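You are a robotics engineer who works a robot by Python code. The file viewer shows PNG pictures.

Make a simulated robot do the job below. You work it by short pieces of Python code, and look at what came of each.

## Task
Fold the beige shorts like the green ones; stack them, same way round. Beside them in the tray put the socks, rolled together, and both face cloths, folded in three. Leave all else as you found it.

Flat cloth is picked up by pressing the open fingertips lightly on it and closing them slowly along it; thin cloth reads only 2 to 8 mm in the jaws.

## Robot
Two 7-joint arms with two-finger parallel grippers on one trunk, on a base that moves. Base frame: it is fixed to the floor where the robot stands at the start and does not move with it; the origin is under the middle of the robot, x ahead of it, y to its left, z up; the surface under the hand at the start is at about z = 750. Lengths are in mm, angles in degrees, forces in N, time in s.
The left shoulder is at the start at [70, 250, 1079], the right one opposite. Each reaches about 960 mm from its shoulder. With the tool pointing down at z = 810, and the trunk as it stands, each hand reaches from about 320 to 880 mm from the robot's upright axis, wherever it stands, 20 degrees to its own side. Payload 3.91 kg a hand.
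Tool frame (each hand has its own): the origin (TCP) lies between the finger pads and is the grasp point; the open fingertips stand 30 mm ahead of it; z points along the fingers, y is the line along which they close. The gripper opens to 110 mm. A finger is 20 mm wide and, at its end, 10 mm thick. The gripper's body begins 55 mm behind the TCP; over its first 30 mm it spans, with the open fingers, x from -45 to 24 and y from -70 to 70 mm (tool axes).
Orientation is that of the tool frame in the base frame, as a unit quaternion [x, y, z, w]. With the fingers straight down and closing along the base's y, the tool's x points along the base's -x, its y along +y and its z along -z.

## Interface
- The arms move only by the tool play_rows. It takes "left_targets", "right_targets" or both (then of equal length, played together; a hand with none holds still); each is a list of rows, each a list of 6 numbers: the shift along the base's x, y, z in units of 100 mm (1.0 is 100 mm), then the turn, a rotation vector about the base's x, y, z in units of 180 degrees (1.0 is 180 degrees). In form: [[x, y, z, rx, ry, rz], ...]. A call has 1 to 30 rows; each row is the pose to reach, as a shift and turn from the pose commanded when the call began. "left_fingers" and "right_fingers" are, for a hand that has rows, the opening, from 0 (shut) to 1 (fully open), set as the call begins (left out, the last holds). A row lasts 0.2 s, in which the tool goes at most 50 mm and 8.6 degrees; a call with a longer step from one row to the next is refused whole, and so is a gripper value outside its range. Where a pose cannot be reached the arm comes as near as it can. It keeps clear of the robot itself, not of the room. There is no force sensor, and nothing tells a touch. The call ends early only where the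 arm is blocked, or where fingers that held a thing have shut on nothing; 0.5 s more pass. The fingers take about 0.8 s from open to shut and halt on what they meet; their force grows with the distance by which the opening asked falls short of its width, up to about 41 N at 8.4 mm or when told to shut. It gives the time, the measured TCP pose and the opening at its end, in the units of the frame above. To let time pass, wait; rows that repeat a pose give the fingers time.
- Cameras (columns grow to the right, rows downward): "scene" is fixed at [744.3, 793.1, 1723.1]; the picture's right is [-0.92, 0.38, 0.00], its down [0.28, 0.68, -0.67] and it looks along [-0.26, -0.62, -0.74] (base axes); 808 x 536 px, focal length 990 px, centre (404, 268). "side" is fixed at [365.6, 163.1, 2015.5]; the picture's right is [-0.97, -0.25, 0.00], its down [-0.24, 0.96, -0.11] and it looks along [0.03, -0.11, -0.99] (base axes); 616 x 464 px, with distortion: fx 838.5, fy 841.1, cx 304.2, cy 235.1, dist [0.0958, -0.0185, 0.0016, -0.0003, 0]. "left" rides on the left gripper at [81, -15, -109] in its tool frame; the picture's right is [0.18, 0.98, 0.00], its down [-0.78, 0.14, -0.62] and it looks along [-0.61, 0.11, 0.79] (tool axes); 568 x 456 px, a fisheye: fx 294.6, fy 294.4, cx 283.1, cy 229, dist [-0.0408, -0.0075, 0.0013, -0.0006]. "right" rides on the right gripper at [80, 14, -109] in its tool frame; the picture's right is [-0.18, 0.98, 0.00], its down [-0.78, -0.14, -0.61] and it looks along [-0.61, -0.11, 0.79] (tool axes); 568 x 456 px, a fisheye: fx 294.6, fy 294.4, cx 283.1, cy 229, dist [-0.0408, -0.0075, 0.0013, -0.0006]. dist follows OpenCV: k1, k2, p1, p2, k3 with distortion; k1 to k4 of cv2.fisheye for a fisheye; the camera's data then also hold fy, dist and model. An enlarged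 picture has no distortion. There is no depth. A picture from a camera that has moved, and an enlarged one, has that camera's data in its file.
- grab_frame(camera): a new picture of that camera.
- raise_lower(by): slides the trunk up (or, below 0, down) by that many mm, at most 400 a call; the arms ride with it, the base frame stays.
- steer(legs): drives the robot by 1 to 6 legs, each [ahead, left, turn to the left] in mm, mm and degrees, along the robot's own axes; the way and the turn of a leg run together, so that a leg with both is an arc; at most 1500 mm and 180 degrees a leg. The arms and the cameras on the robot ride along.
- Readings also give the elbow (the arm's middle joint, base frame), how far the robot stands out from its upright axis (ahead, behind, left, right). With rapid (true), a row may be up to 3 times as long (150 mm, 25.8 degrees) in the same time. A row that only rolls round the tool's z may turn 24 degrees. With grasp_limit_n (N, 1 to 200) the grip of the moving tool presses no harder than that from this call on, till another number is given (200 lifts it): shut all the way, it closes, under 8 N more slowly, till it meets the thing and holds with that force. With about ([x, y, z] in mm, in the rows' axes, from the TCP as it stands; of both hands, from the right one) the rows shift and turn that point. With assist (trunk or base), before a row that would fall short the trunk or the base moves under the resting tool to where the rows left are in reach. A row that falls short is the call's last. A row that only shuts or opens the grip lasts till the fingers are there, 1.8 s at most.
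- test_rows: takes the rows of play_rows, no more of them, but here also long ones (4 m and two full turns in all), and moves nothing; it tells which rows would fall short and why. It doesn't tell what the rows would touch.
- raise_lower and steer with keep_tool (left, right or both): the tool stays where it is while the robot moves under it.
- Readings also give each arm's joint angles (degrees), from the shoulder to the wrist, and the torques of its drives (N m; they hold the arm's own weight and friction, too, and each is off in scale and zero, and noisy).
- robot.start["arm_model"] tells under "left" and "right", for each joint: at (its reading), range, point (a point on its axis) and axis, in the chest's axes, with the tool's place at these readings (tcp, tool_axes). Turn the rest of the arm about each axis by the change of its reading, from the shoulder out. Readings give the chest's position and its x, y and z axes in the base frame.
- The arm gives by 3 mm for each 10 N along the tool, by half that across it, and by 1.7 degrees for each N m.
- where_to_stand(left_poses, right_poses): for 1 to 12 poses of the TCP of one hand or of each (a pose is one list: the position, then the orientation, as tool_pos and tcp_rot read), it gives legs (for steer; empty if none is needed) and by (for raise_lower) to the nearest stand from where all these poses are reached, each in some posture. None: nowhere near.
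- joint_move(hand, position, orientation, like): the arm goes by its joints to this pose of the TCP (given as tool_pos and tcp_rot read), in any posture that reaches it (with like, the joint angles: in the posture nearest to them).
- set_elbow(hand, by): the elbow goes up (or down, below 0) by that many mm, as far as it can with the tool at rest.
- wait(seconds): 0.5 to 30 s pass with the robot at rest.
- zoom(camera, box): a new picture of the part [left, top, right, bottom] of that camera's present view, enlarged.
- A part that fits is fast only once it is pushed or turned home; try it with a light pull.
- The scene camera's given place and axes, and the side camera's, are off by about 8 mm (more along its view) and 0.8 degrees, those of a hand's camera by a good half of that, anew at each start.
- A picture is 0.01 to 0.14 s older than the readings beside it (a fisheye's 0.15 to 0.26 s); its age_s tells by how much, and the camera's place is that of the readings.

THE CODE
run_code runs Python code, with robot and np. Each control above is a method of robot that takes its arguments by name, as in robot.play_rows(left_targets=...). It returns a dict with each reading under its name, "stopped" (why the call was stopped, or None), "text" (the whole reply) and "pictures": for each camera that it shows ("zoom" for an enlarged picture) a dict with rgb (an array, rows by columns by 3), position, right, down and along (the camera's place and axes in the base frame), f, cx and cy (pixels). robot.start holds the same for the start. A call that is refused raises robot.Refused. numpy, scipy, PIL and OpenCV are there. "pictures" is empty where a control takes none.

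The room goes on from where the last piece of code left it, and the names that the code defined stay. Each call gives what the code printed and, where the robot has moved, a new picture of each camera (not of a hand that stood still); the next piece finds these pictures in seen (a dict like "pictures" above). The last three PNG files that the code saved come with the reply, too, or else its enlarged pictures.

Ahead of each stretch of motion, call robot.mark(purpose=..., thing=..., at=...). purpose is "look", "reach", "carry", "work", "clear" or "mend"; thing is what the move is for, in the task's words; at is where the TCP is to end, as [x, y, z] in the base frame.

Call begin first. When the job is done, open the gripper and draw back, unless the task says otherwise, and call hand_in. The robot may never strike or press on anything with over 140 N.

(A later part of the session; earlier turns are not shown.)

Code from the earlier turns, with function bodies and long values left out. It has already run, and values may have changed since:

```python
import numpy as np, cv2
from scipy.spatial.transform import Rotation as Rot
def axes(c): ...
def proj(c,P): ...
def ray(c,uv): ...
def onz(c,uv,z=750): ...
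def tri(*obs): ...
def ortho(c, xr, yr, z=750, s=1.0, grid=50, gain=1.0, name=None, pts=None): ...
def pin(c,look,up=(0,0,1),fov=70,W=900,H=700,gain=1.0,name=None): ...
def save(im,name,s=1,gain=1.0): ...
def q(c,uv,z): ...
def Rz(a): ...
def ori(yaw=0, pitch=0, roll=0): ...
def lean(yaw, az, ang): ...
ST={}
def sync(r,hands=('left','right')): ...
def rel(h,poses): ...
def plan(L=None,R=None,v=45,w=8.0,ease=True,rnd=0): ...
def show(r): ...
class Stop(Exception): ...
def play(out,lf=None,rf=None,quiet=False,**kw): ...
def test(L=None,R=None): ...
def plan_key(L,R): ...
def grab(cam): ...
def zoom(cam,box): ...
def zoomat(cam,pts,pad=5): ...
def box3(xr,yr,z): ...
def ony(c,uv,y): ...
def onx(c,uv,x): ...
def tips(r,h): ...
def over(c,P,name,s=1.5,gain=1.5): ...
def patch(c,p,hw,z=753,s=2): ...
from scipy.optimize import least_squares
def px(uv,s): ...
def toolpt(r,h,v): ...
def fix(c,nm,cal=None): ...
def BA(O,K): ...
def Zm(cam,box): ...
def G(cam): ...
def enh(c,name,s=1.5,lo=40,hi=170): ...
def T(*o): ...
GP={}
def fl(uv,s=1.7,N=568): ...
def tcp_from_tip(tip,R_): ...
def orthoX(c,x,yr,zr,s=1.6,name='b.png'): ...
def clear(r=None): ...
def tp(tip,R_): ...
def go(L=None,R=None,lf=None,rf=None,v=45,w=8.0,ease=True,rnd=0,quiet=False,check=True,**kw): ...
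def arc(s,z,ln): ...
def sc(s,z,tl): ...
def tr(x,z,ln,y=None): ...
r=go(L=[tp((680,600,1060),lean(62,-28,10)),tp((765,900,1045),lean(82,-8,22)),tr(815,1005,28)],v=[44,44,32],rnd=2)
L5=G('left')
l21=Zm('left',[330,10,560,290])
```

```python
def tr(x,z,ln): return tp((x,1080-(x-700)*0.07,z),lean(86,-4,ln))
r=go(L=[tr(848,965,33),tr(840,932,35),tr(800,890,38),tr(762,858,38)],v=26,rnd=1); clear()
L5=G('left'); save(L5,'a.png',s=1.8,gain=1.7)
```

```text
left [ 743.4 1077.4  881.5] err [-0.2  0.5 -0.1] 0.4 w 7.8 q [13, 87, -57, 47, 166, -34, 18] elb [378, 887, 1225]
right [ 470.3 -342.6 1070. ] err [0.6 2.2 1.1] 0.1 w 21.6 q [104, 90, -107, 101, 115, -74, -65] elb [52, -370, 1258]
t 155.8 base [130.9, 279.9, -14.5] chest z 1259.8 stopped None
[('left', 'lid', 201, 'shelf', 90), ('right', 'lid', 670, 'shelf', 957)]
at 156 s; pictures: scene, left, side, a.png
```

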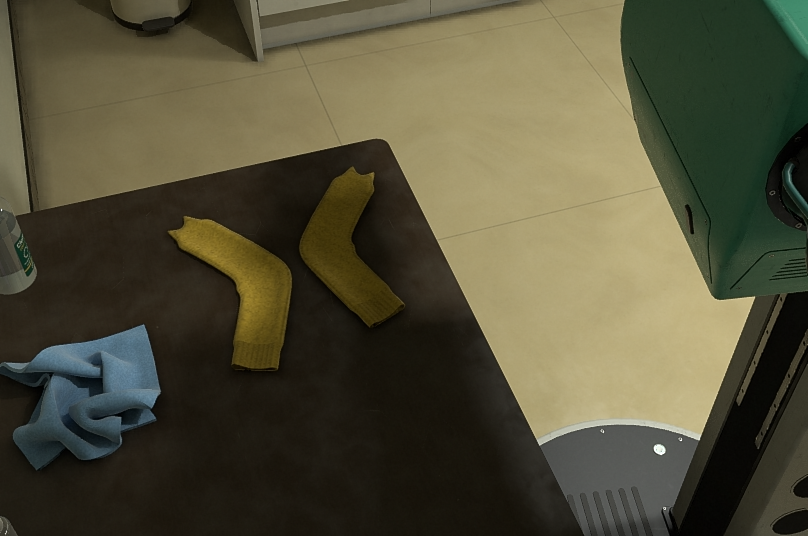

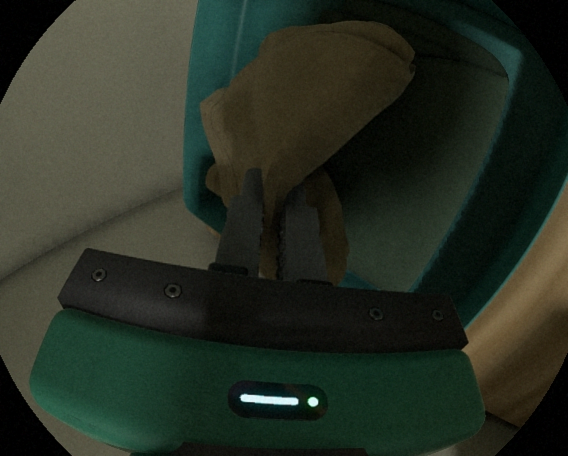

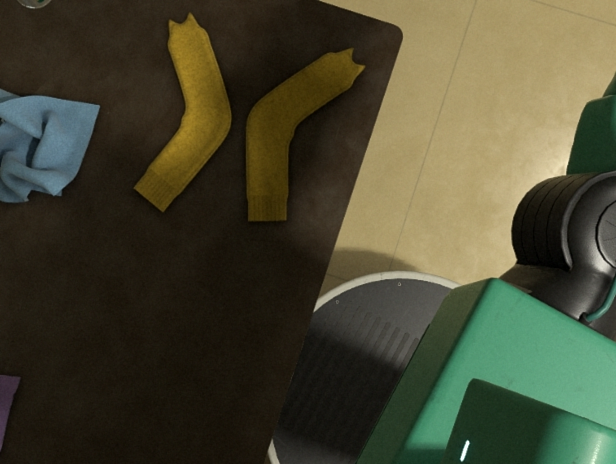

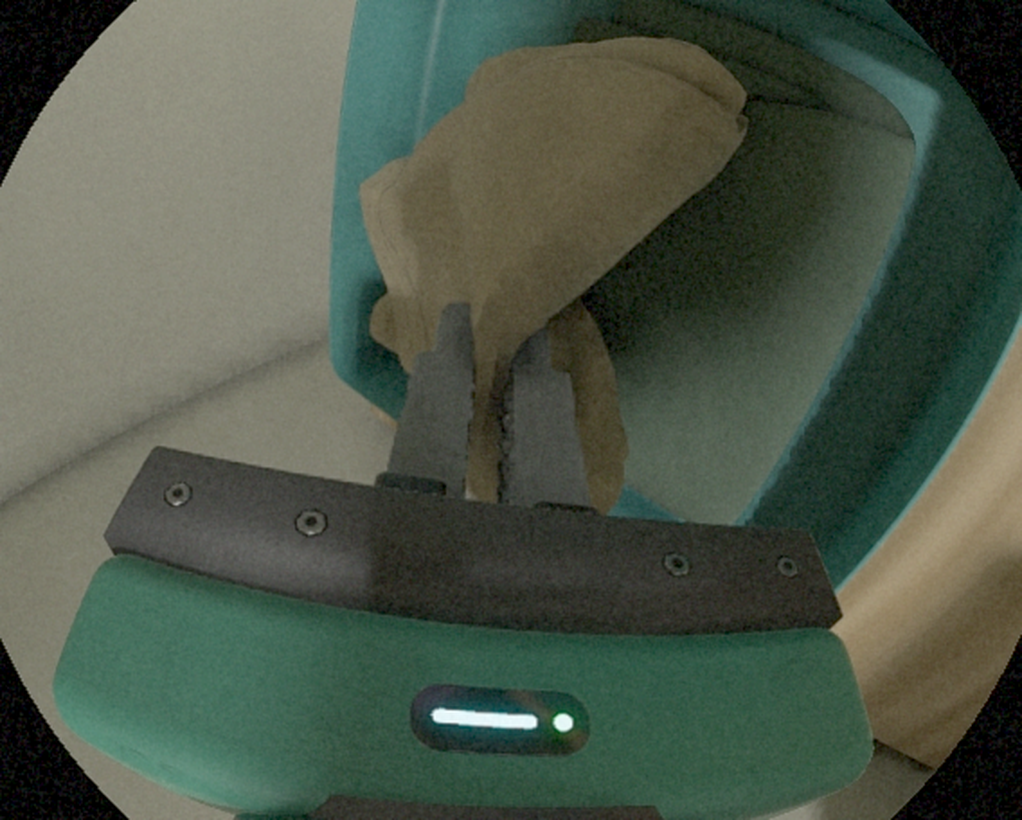

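```python
r=go(L=[tr(725,825,37),tr(703,800,35)],v=22,rnd=1); clear()
L5=G('left'); save(L5,'a.png',s=1.8,gain=1.9)
l22=Zm('left',[130,0,500,290]); ortho(l22,(600,920),(920,1240),z=795,s=2.8,grid=20,gain=2.0,name='b.png',pts=[GP[k][0] for k in ('fold centre','fold side','hem outer top','waist centre','waist side corner')])
```

```text
left [ 685.1 1081.5  824.8] err [-0.7  0.5  0.2] 0.4 w 7.8 q [-31, 80, -10, 48, 156, -34, 17] elb [340, 892, 1190]
right [ 470.1 -342.8 1070. ] err [0.4 2.  1.1] 0.1 w 21.6 q [104, 90, -107, 101, 115, -74, -65] elb [52, -370, 1259]
t 157.2 base [130.9, 279.9, -14.5] chest z 1260.6 stopped None
[('left', 'lid', 151, 'shelf', 61), ('right', 'lid', 671, 'shelf', 957)]
at 157 s; pictures: scene, left, side, a.png, b.png
```

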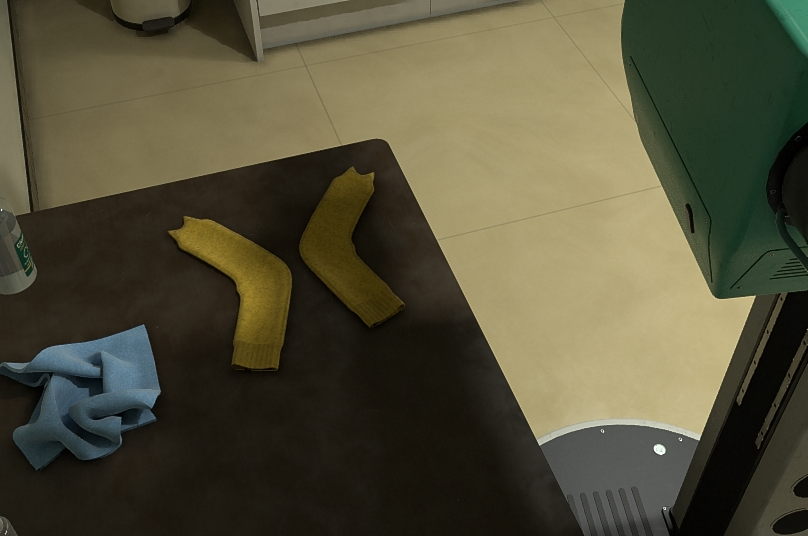

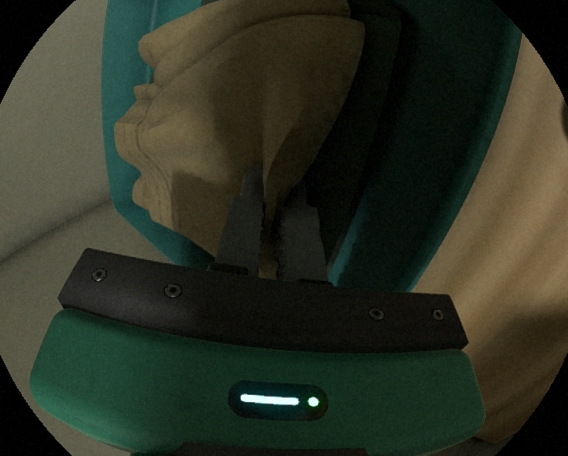

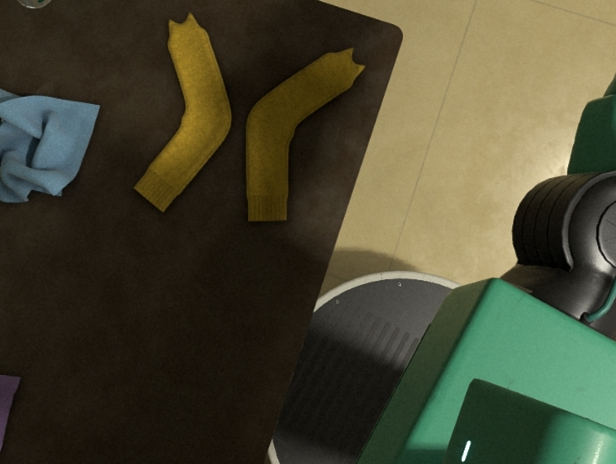

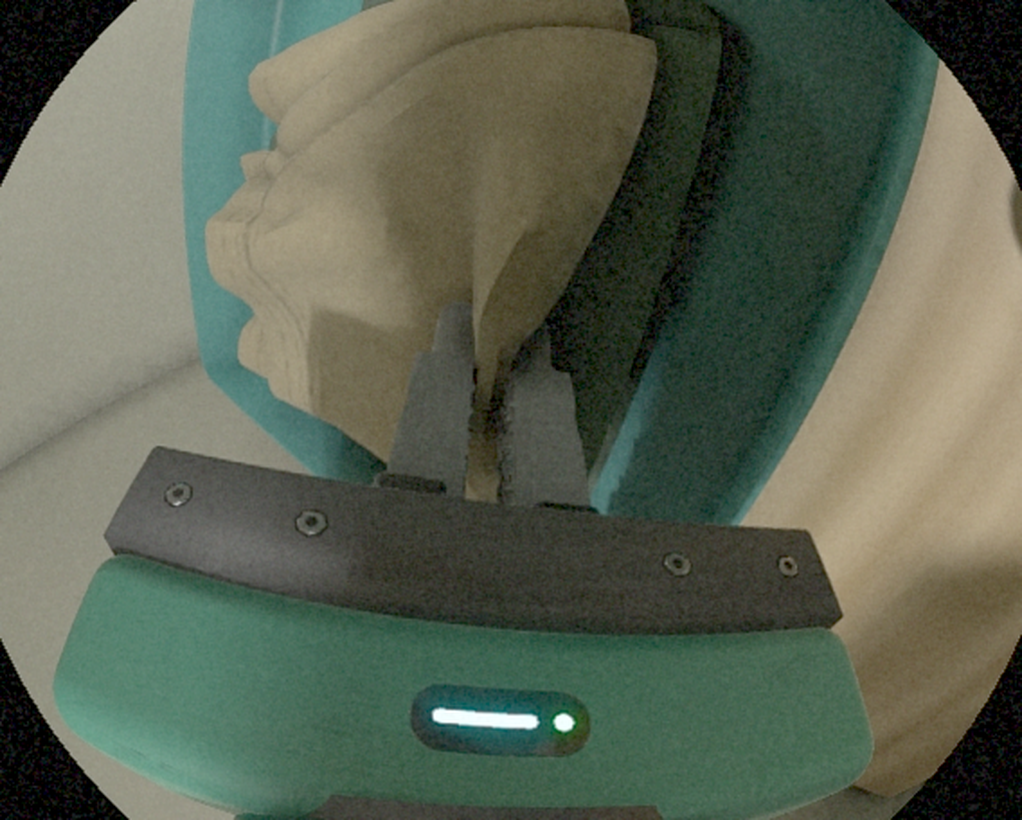

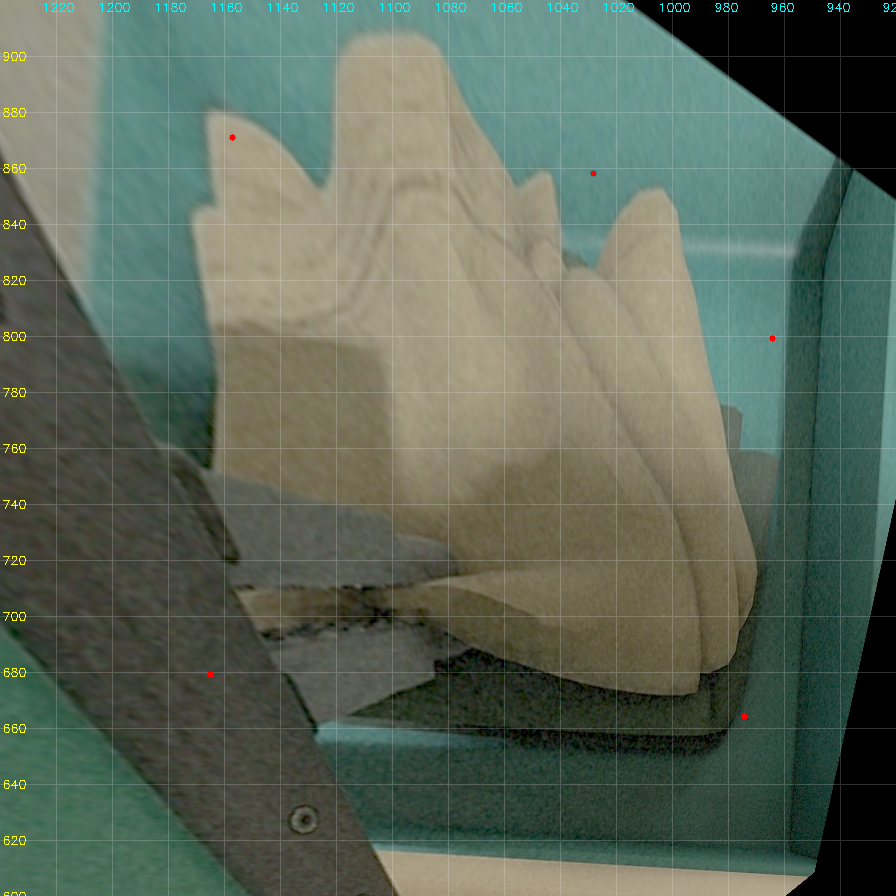

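```python
robot.mark(purpose='clear',thing='beige shorts',at=[720,1020,1000])
r=go(L=[tr(702,804,35)],lf=0.24,quiet=True)
r=go(L=[tr(682,835,30),tr(690,890,20),([735,1010,1000],lean(80,-4,8))],v=[18,30,40],rnd=1); clear()
l23=fix(zoomat('left',box3((640,910),(930,1200),790)),'left'); enh(l23,'a.png',1.6,0,110)
ortho(l23,(600,920),(920,1240),z=800,s=2.8,grid=20,gain=2.0,name='b.png',pts=[GP[k][0] for k in ('fold centre','fold side','hem outer top','waist centre','waist side corner')])
```

```text
left [ 734.1 1010.4  999.9] err [-0.9  0.4 -0.1] 0.2 w 25.9 q [-45, 86, 39, 63, 93, -75, 64] elb [358, 894, 1236]
right [ 470.3 -342.8 1069.9] err [0.6 2.  1. ] 0.1 w 21.6 q [104, 90, -107, 101, 114, -74, -65] elb [52, -370, 1258]
t 160.4 base [130.9, 279.9, -14.5] chest z 1259.9 stopped None
[('left', 'lid', 242, 'shelf', 84), ('right', 'lid', 671, 'shelf', 957)]
at 160 s; pictures: scene, left, side, a.png, b.png
```

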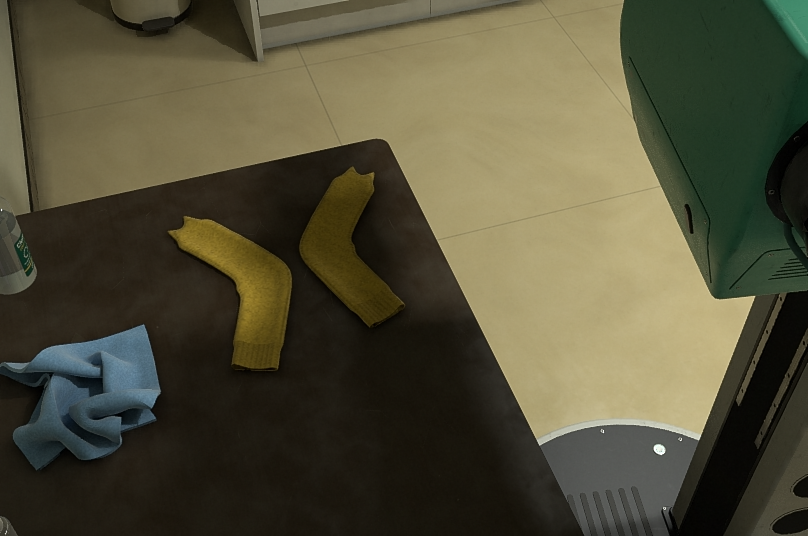

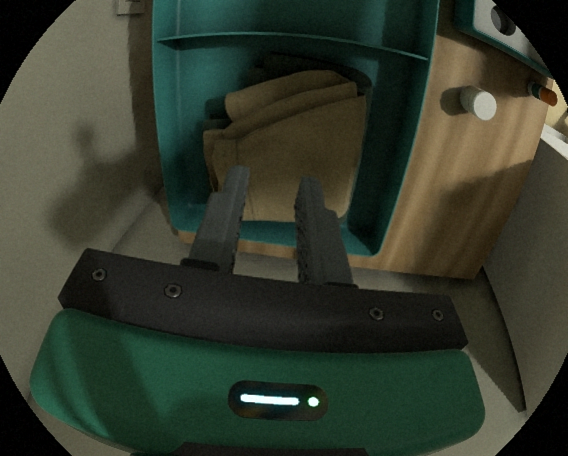

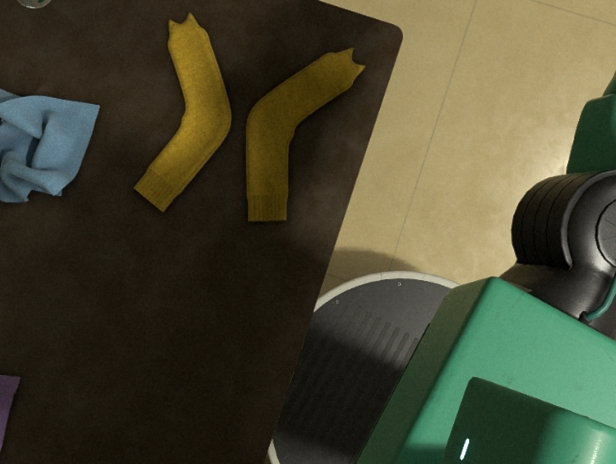

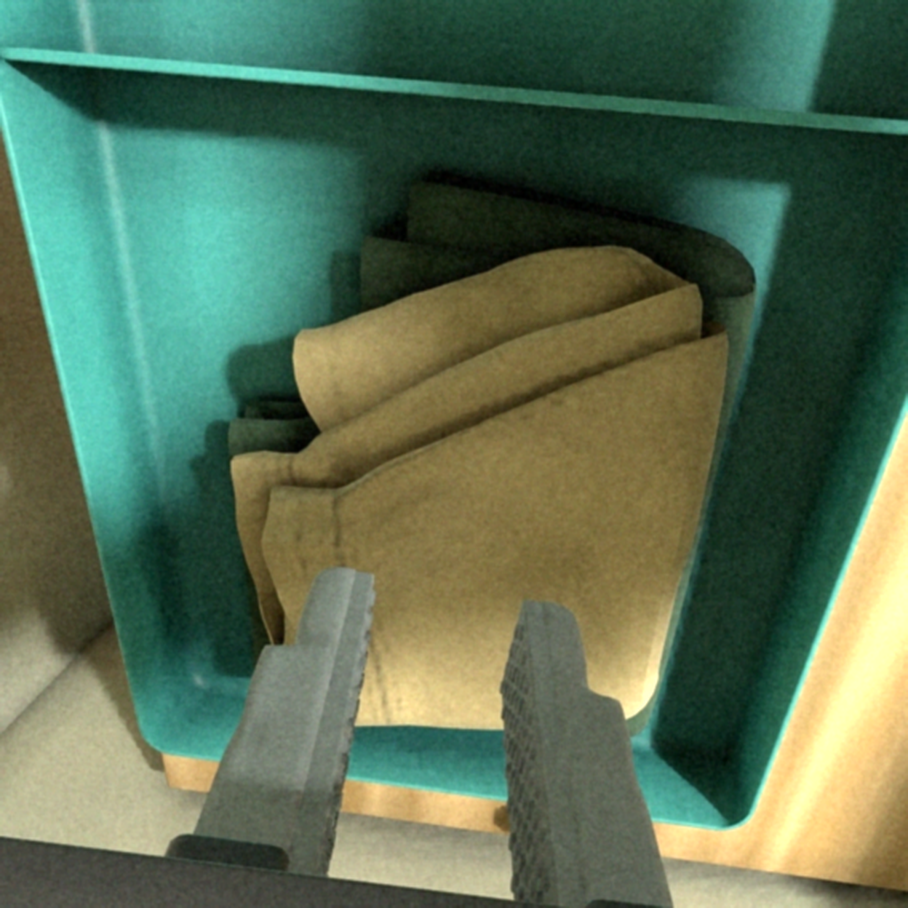

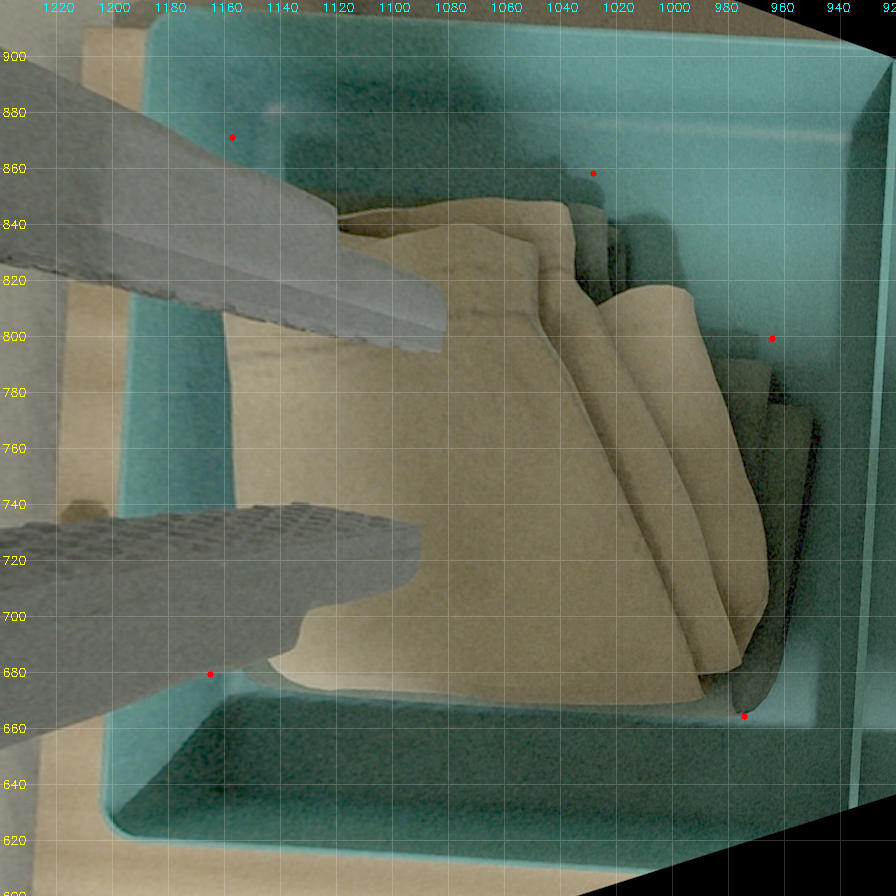

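```python
robot.mark(purpose='reach',thing='socks',at=[645,39,880])
r=go(L=[([740,830,1040],lean(60,-4,4))],lf=0.45,v=44); clear()
L6=G('left'); save(L6,'a.png',s=1.8,gain=1.7)
l24=fix(zoomat('left',box3((640,910),(930,1200),790)),'left'); enh(l24,'b.png',1.6,0,110)
l25=fix(zoomat('left',box3((600,900),(740,940),770)),'left')
ortho(l25,(570,930),(700,980),z=750,s=2.6,grid=20,gain=1.6,name='c.png')
```

```text
left [ 739.6  830.3 1040.2] err [-0.4  0.3  0.2] 0.2 w 49.8 q [-41, 85, 40, 91, 86, -85, 73] elb [358, 893, 1235]
right [ 470.2 -343.3 1069.6] err [0.5 1.5 0.7] 0.1 w 21.6 q [104, 90, -107, 101, 115, -74, -65] elb [51, -370, 1258]
t 162.6 base [130.9, 279.9, -14.5] chest z 1259.9 stopped None
[('left', 'lid', 245, 'shelf', 87), ('right', 'lid', 671, 'shelf', 958)]
at 163 s; pictures: scene, left, side, a.png, b.png, c.png
```

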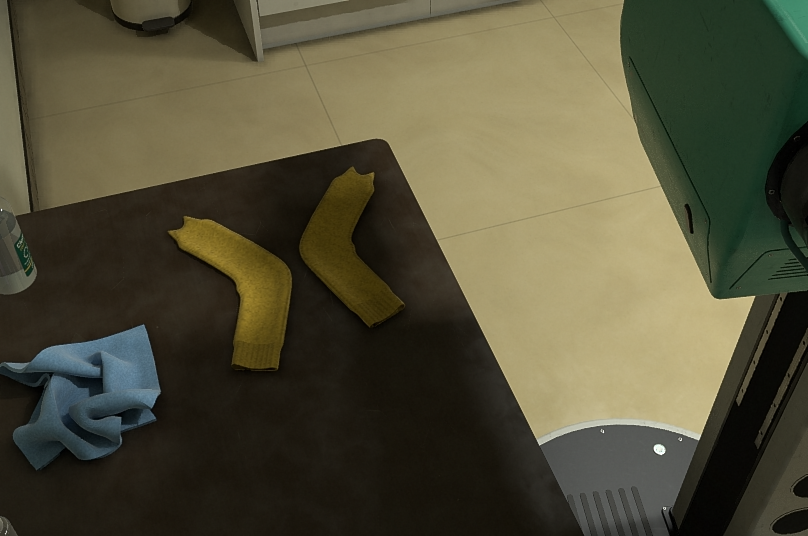

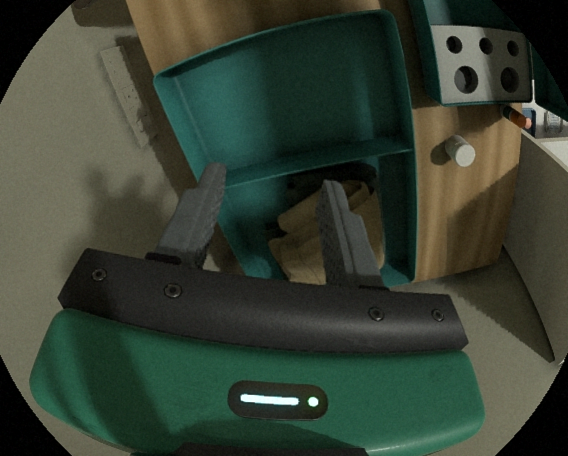

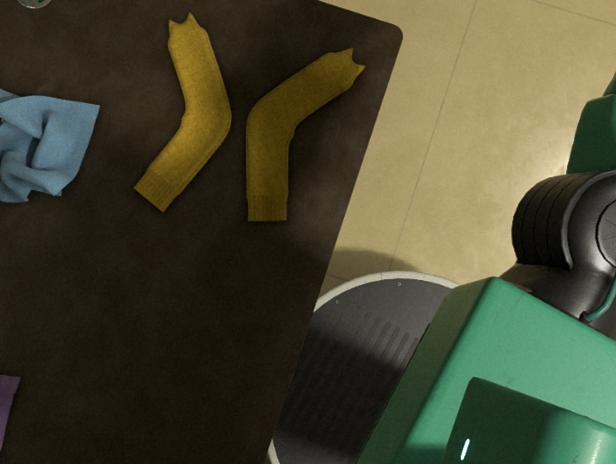

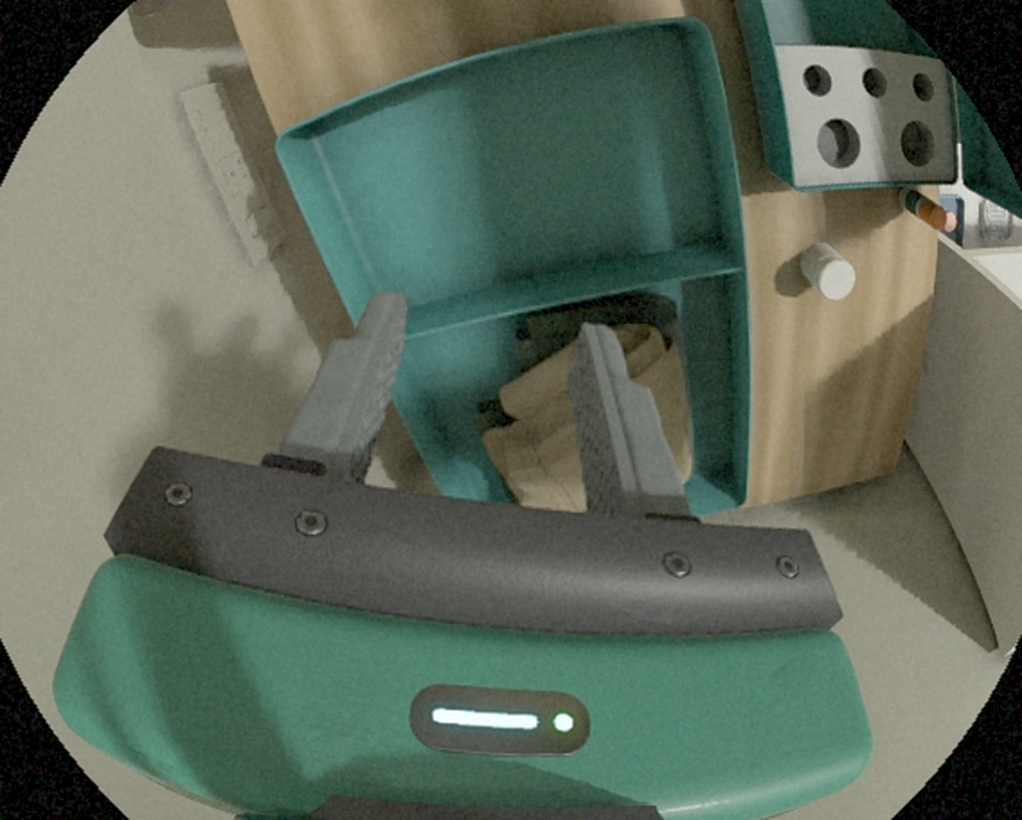

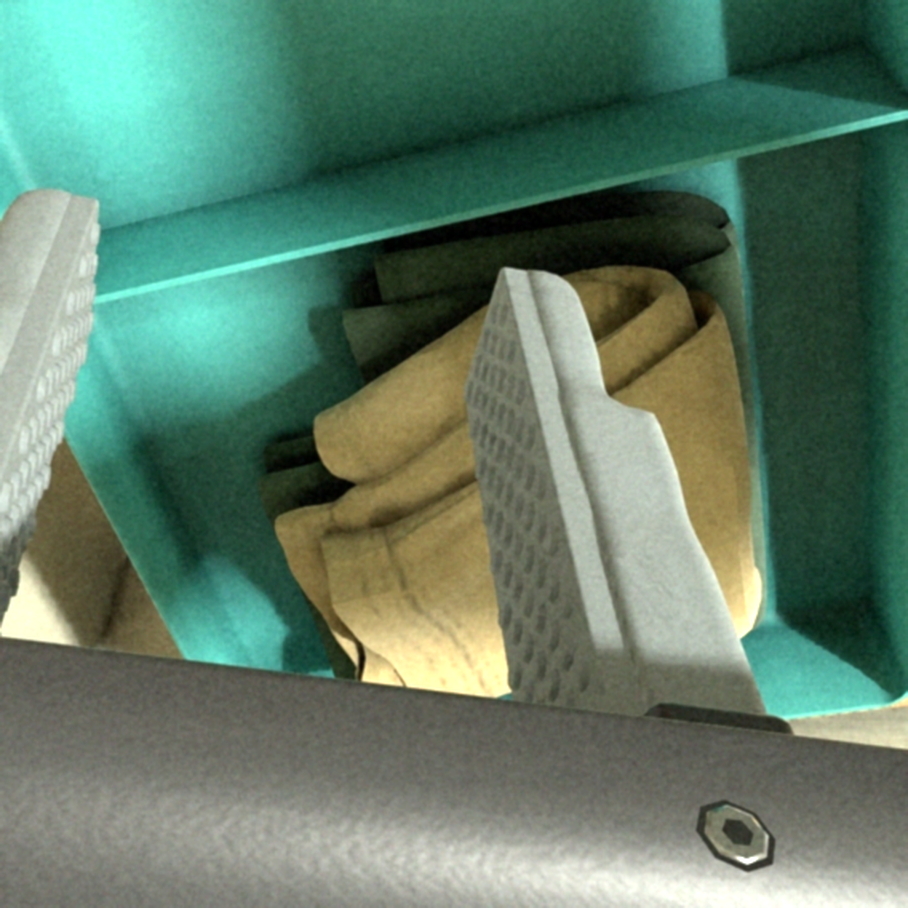

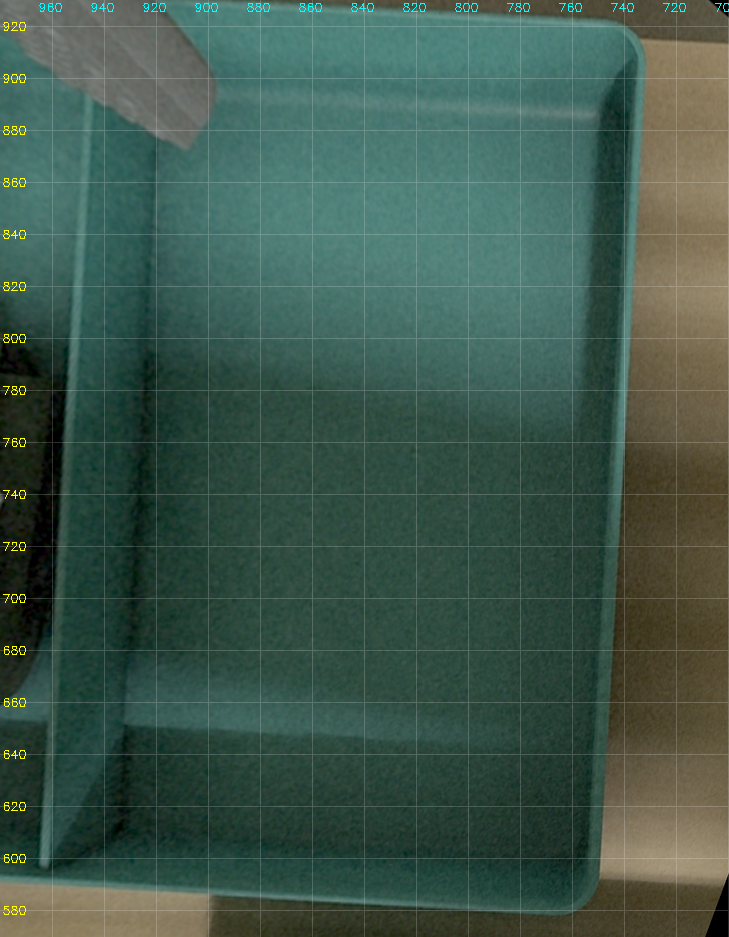

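```python
l26=Zm('left',[262,185,335,258]); enh(l26,'a.png',1.7,0,90)
l27=Zm('left',[325,165,395,235]); enh(l27,'b.png',1.7,0,90)
print('hem corner',T((l23,(297,333),1.6),(l24,(316,420),1.6)))
print('waist inner',T((l23,(232,458),1.6),(l24,(276,518),1.6)))
print('waist top',T((l23,(272,489),1.6),(l24,(321,537),1.6)))
print('fold side top',T((l23,(727,337),1.6),(l24,(722,312),1.6)))
print('green hem',T((l23,(365,237),1.6),(l24,(343,313),1.6)),'green waist',T((l23,(230,421),1.6),(l24,(261,478),1.6)))
```

```text
hem corner (array([816., 994., 797.]), [0.9, 0.9])
waist inner (array([ 851., 1042.,  788.]), [1.1, 1.1])
waist top (array([ 834., 1051.,  794.]), [0.7, 0.7])
fold side top (array([670., 991., 798.]), [0.2, 0.2])
green hem (array([796., 967., 773.]), [0.3, 0.3]) green waist (array([ 856., 1032.,  772.]), [1.3, 1.3])
at 163 s; pictures: a.png, b.png
```

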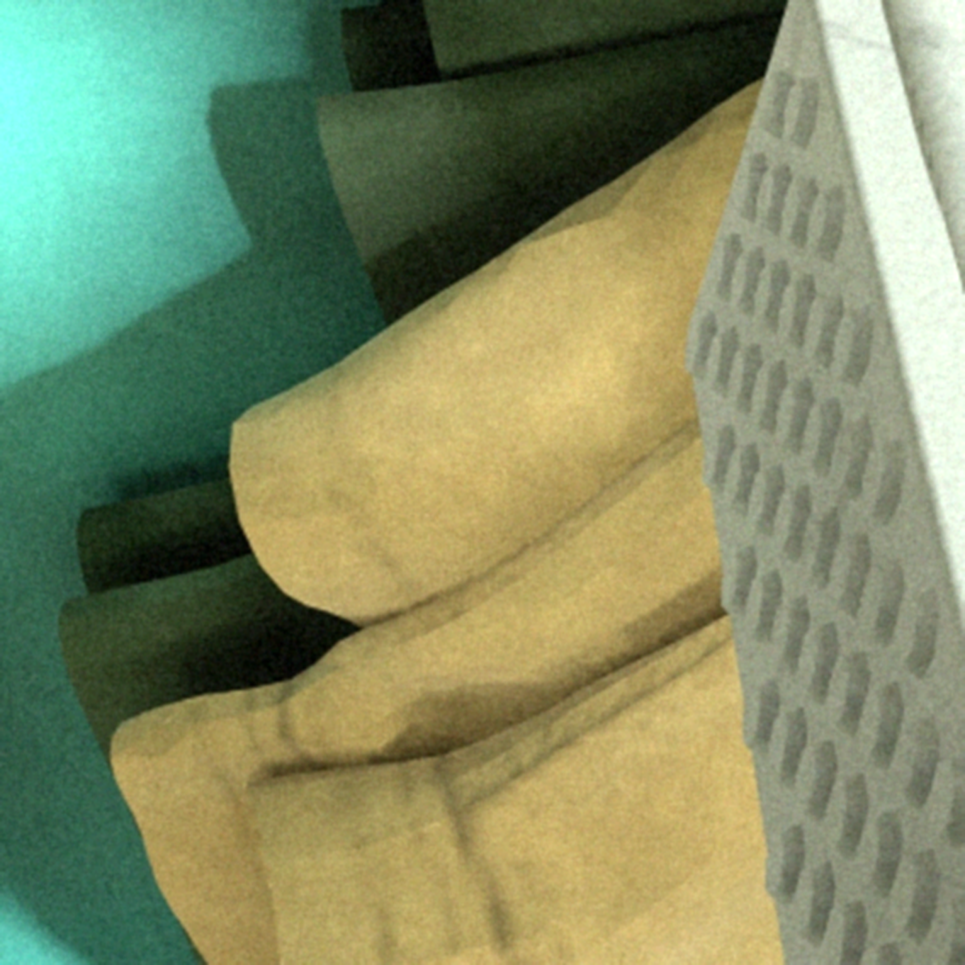

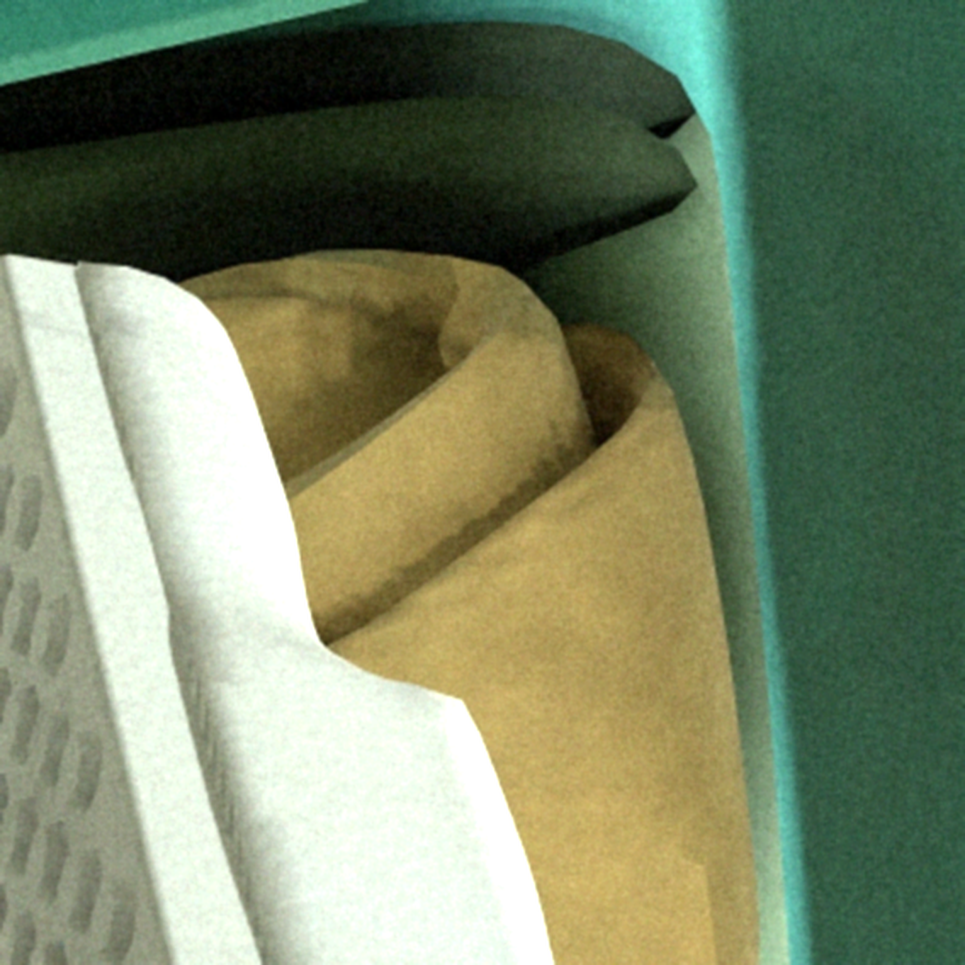

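```python
robot.mark(purpose='mend',thing='beige shorts',at=[762,972,808])
def ed(x,y,z,tl): return tp((x,y,z),lean(5,95,tl))
r=go(L=[ed(762,975,860,15)],lf=0.36,v=40); clear()
l28=Zm('left',[170,40,420,260]); enh(l28,'a.png',1.7,0,110)
ortho(l28,(660,880),(900,1080),z=788,s=4,grid=20,gain=2.0,name='b.png')
```

```text
left [762.6 968.5 888.5] err [-0.1  1.2 -0.5] 0.2 w 39.9 q [-66, 109, 16, 62, 109, -50, 4] elb [481, 838, 1298]
right [ 470.2 -342.9 1069.8] err [0.5 1.9 0.9] 0.1 w 21.6 q [104, 91, -107, 101, 114, -74, -65] elb [51, -370, 1259]
t 164.9 base [130.9, 279.9, -14.5] chest z 1261.3 stopped None
[('left', 'lid', 281, 'shelf', 194), ('right', 'lid', 671, 'shelf', 958)]
at 165 s; pictures: scene, left, side, a.png, b.png
```

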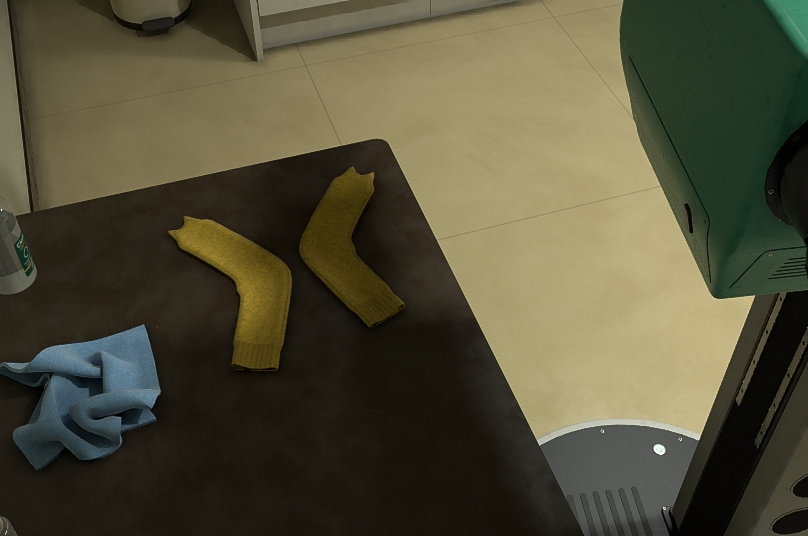

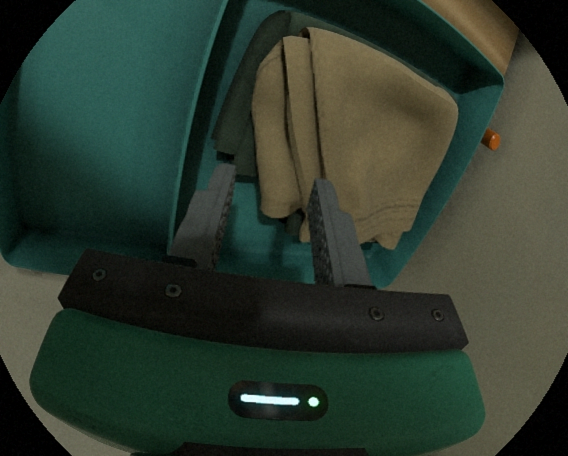

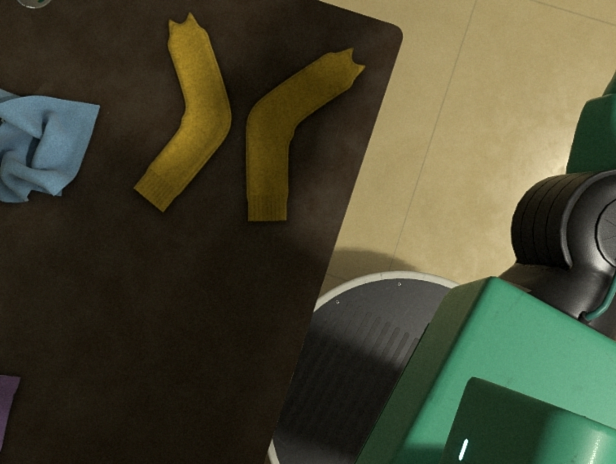

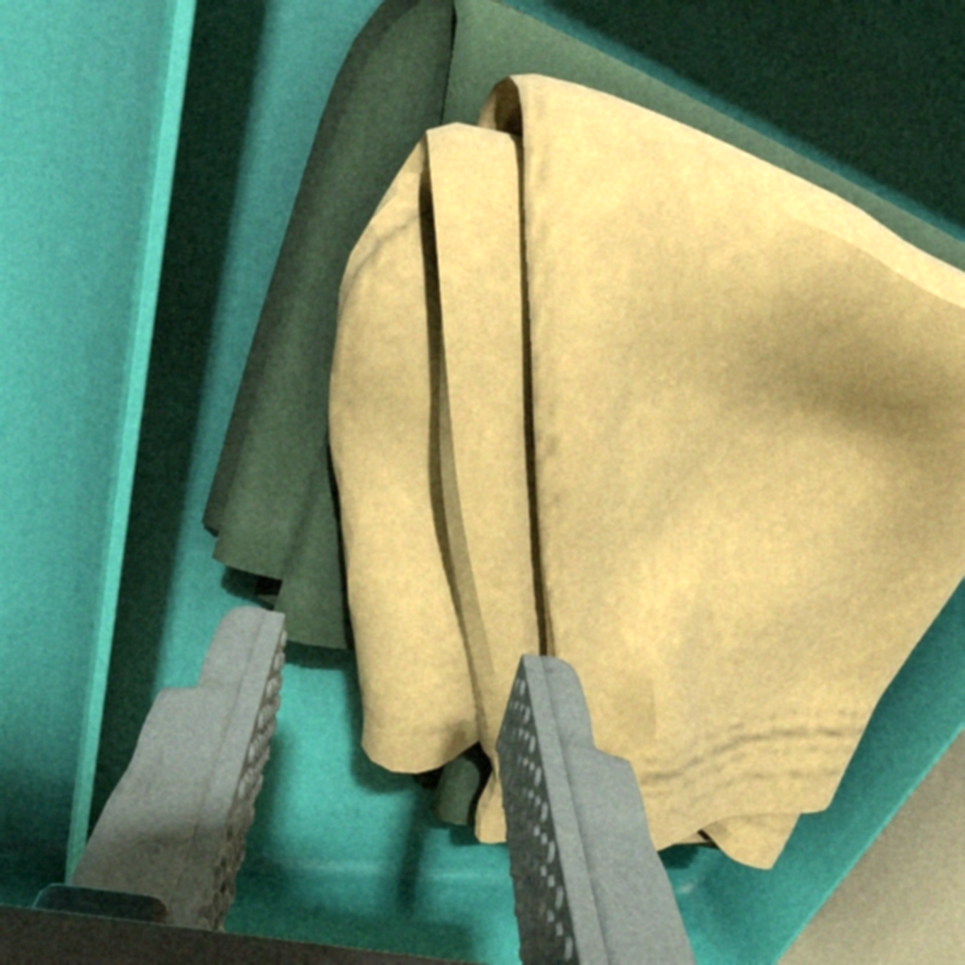

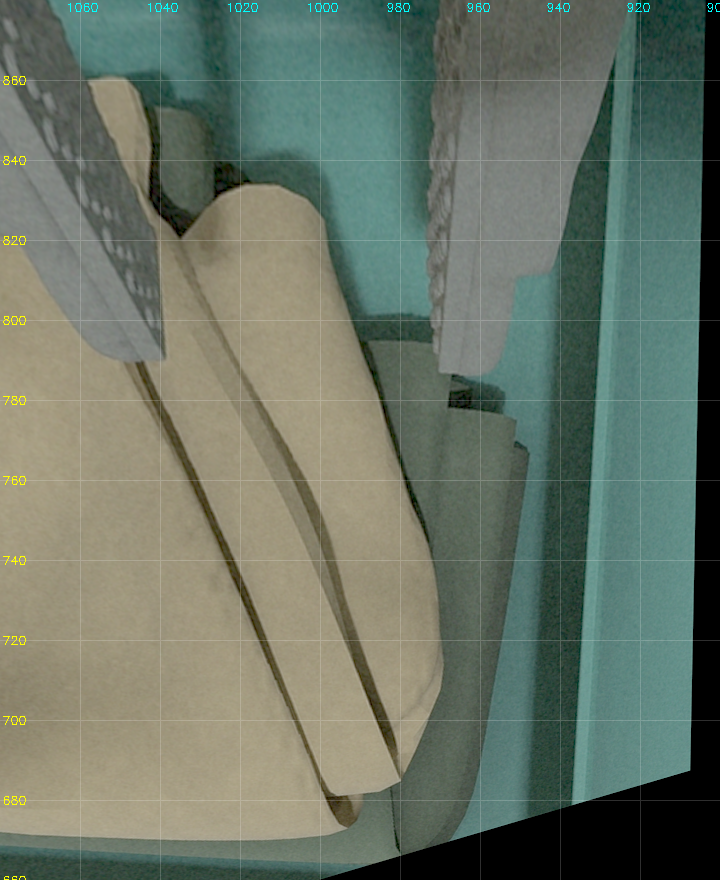

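```python
def ed(x,y,z,tl): return tp((x,y,z),lean(10,100,tl))
r=go(L=[ed(748,979,815,13),ed(748,979,781,13)],lf=0.33,v=[25,15]); clear()
l28=Zm('left',[170,60,400,260]); enh(l28,'a.png',1.5,0,110)
```

```text
left hand would fall short: row 2, 3, 4, 5, 6 (row 2: joint 1 at its end (1 is at the shoulder); short by 18.0 mm and 2.0 degrees; another posture of the arm reaches the last pose; with assist the robot looks for a place from which the rows are in reach)
Traceback (most recent call last):
  File "code84", line 3, in <module>
    r=go(L=[ed(748,979,815,13),ed(748,979,781,13)],lf=0.33,v=[25,15]); clear()
  File "code63", line 8, in go
    print(t['text'][:900]); raise Stop('test')
                            ^^^^^^^^^^^^^^^^^^
Stop: test
at 165 s; pictures: scene, side
```

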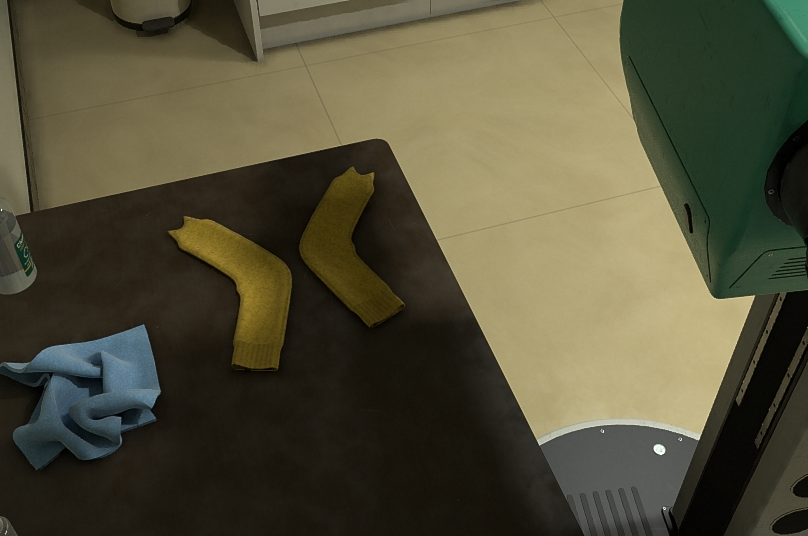

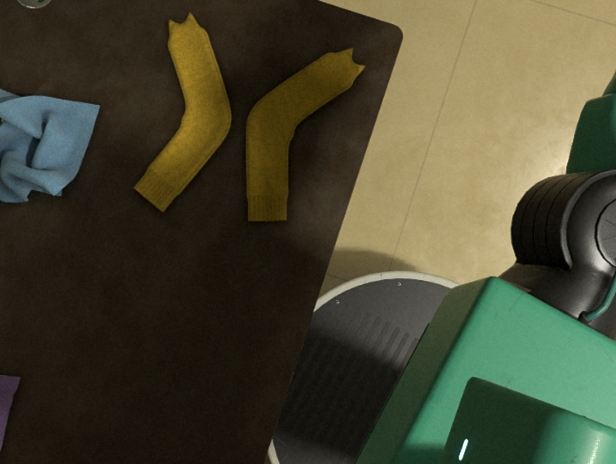

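```python
AM=robot.start['arm_model']
def fk(h,q,st=None):
    st=st or ST; m=AM[h]; Rm=np.eye(3); t=np.zeros(3); pts=[]
    for i in range(7):
        p=np.array(m['point'][i]); pts.append(Rm@p+t)
        Ri=Rot.from_rotvec(np.array(m['axis'][i])/np.linalg.norm(m['axis'][i])*np.radians(q[i]-m['at'][i])).as_matrix()
        t=t+Rm@(p-Ri@p); Rm=Rm@Ri
    A=np.array(st['chest axes']).T; c=np.array(st['chest position'])
    return c+A@(Rm@np.array(m['tcp'])+t), Rot.from_matrix(A@Rm@np.array(m['tool_axes']).T), np.array([c+A@p for p in pts])
def ik(h,p,R_,like,st=None,wl=None):
    lo,hi=np.array(AM[h]['range']).T; wl=np.ones(7) if wl is None else np.array(wl)
    def res(q):
        a,b,_=fk(h,q,st); return np.r_[a-p,np.degrees((b*R_.inv()).as_rotvec())*3,0.02*wl*(q-like)]
    s=least_squares(res,np.clip(like,lo+1,hi-1),bounds=(lo,hi)); return s.x,np.linalg.norm(s.fun[:6])
for h in ('left','right'):
    a,b,pts=fk(h,ST[h+'_joint angles']); print(h,(a-ST[h+'_tool_pos']).round(1),np.degrees((b*Rot.from_quat(ST[h+'_tcp_rot']).inv()).magnitude()).round(2),(pts[3]-ST[h+'_elbow']).round(1))
q0=np.array(ST['left_joint angles'])
p1,R1_=ed(750,979,870,13)
q1,e=ik('left',p1,R1_,np.array([95,73,-125,62,100,-55,10.])); print(q1.round(),e)
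for f in np.linspace(0,1,9):
    a,b,pts=fk('left',q0+(q1-q0)*f); print((a+b.apply([0,0,30])).round(),pts[3].round())
```

```text
left [-2.1 -0.6  3.2] 0.23 [-0.4 -0.6  1.1]
right [-3.5 -0.3  2.1] 0.23 [-1.   0.2  0.4]
[  95.   80. -129.   63.   93.  -62.    9.] 0.002035796093643899
[760. 975. 863.] [ 481.  838. 1299.]
[ 725. 1041.  908.] [ 442.  857. 1321.]
[ 680. 1082.  918.] [ 405.  874. 1322.]
[ 643. 1095.  901.] [ 378.  886. 1305.]
[ 626. 1084.  869.] [ 366.  892. 1280.]
[ 634. 1056.  838.] [ 370.  891. 1256.]
[ 663. 1021.  824.] [ 388.  885. 1240.]
[705. 993. 833.] [ 413.  875. 1240.]
[750. 979. 870.] [ 437.  864. 1257.]
at 165 s; pictures: none, as the robot has not moved
```

```python
p1,R1_=ed(750,979,930,13)
q1,e=ik('left',p1,R1_,np.array([105,73,-130,62,100,-55,10.])); print(q1.round(),e)
zmin=min((lambda a,b,pts:(a+b.apply([0,0,30]))[2])(*fk('left',q0+(q1-q0)*f)) for f in np.linspace(0,1,21)); print(zmin)
assert zmin>850
r=robot.joint_move(hand='left',position=list(p1),orientation=list(R1_.as_quat()),like=list(q1)); sync(r,('left',)); show(r); clear()
r=go(L=[ed(748,979,815,13),ed(748,979,781,13)],lf=0.33,v=[35,15]); clear()
l28=Zm('left',[170,60,400,260]); enh(l28,'a.png',1.5,0,110)
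```

```text
[ 109.   84. -132.   67.   88.  -71.    9.] 0.004601260122048118
862.6724777465935
left [751.1 973.4 959.5] err [0. 0. 0.] 0.0 w 39.9 q [98, 85, -118, 67, 86, -73, 9] elb [408, 878, 1261]
right [ 470.3 -343.  1069.7] err [0.6 1.8 0.8] 0.1 w 21.6 q [108, 90, -111, 101, 114, -74, -65] elb [51, -370, 1261]
t 172.1 base [130.9, 279.9, -14.5] chest z 1263.4 stopped None
[('left', 'lid', 269, 'shelf', 118), ('right', 'lid', 672, 'shelf', 957)]
left [749.2 970.2 815.6] err [ 0.  -2.2  5.4] 0.6 w 35.8 q [75, 74, -121, 55, 99, -52, 7] elb [470, 845, 1222]
right [ 469.1 -344.9 1068.8] err [-0.6 -0.1 -0.1] 0.2 w 21.6 q [108, 90, -111, 101, 114, -73, -65] elb [51, -370, 1262]
t 173.8 base [130.9, 279.8, -14.5] chest z 1263.7 stopped None
[('left', 'lid', 243, 'shelf', 181), ('right', 'lid', 674, 'shelf', 959)]
at 174 s; pictures: scene, left, side, a.png
```

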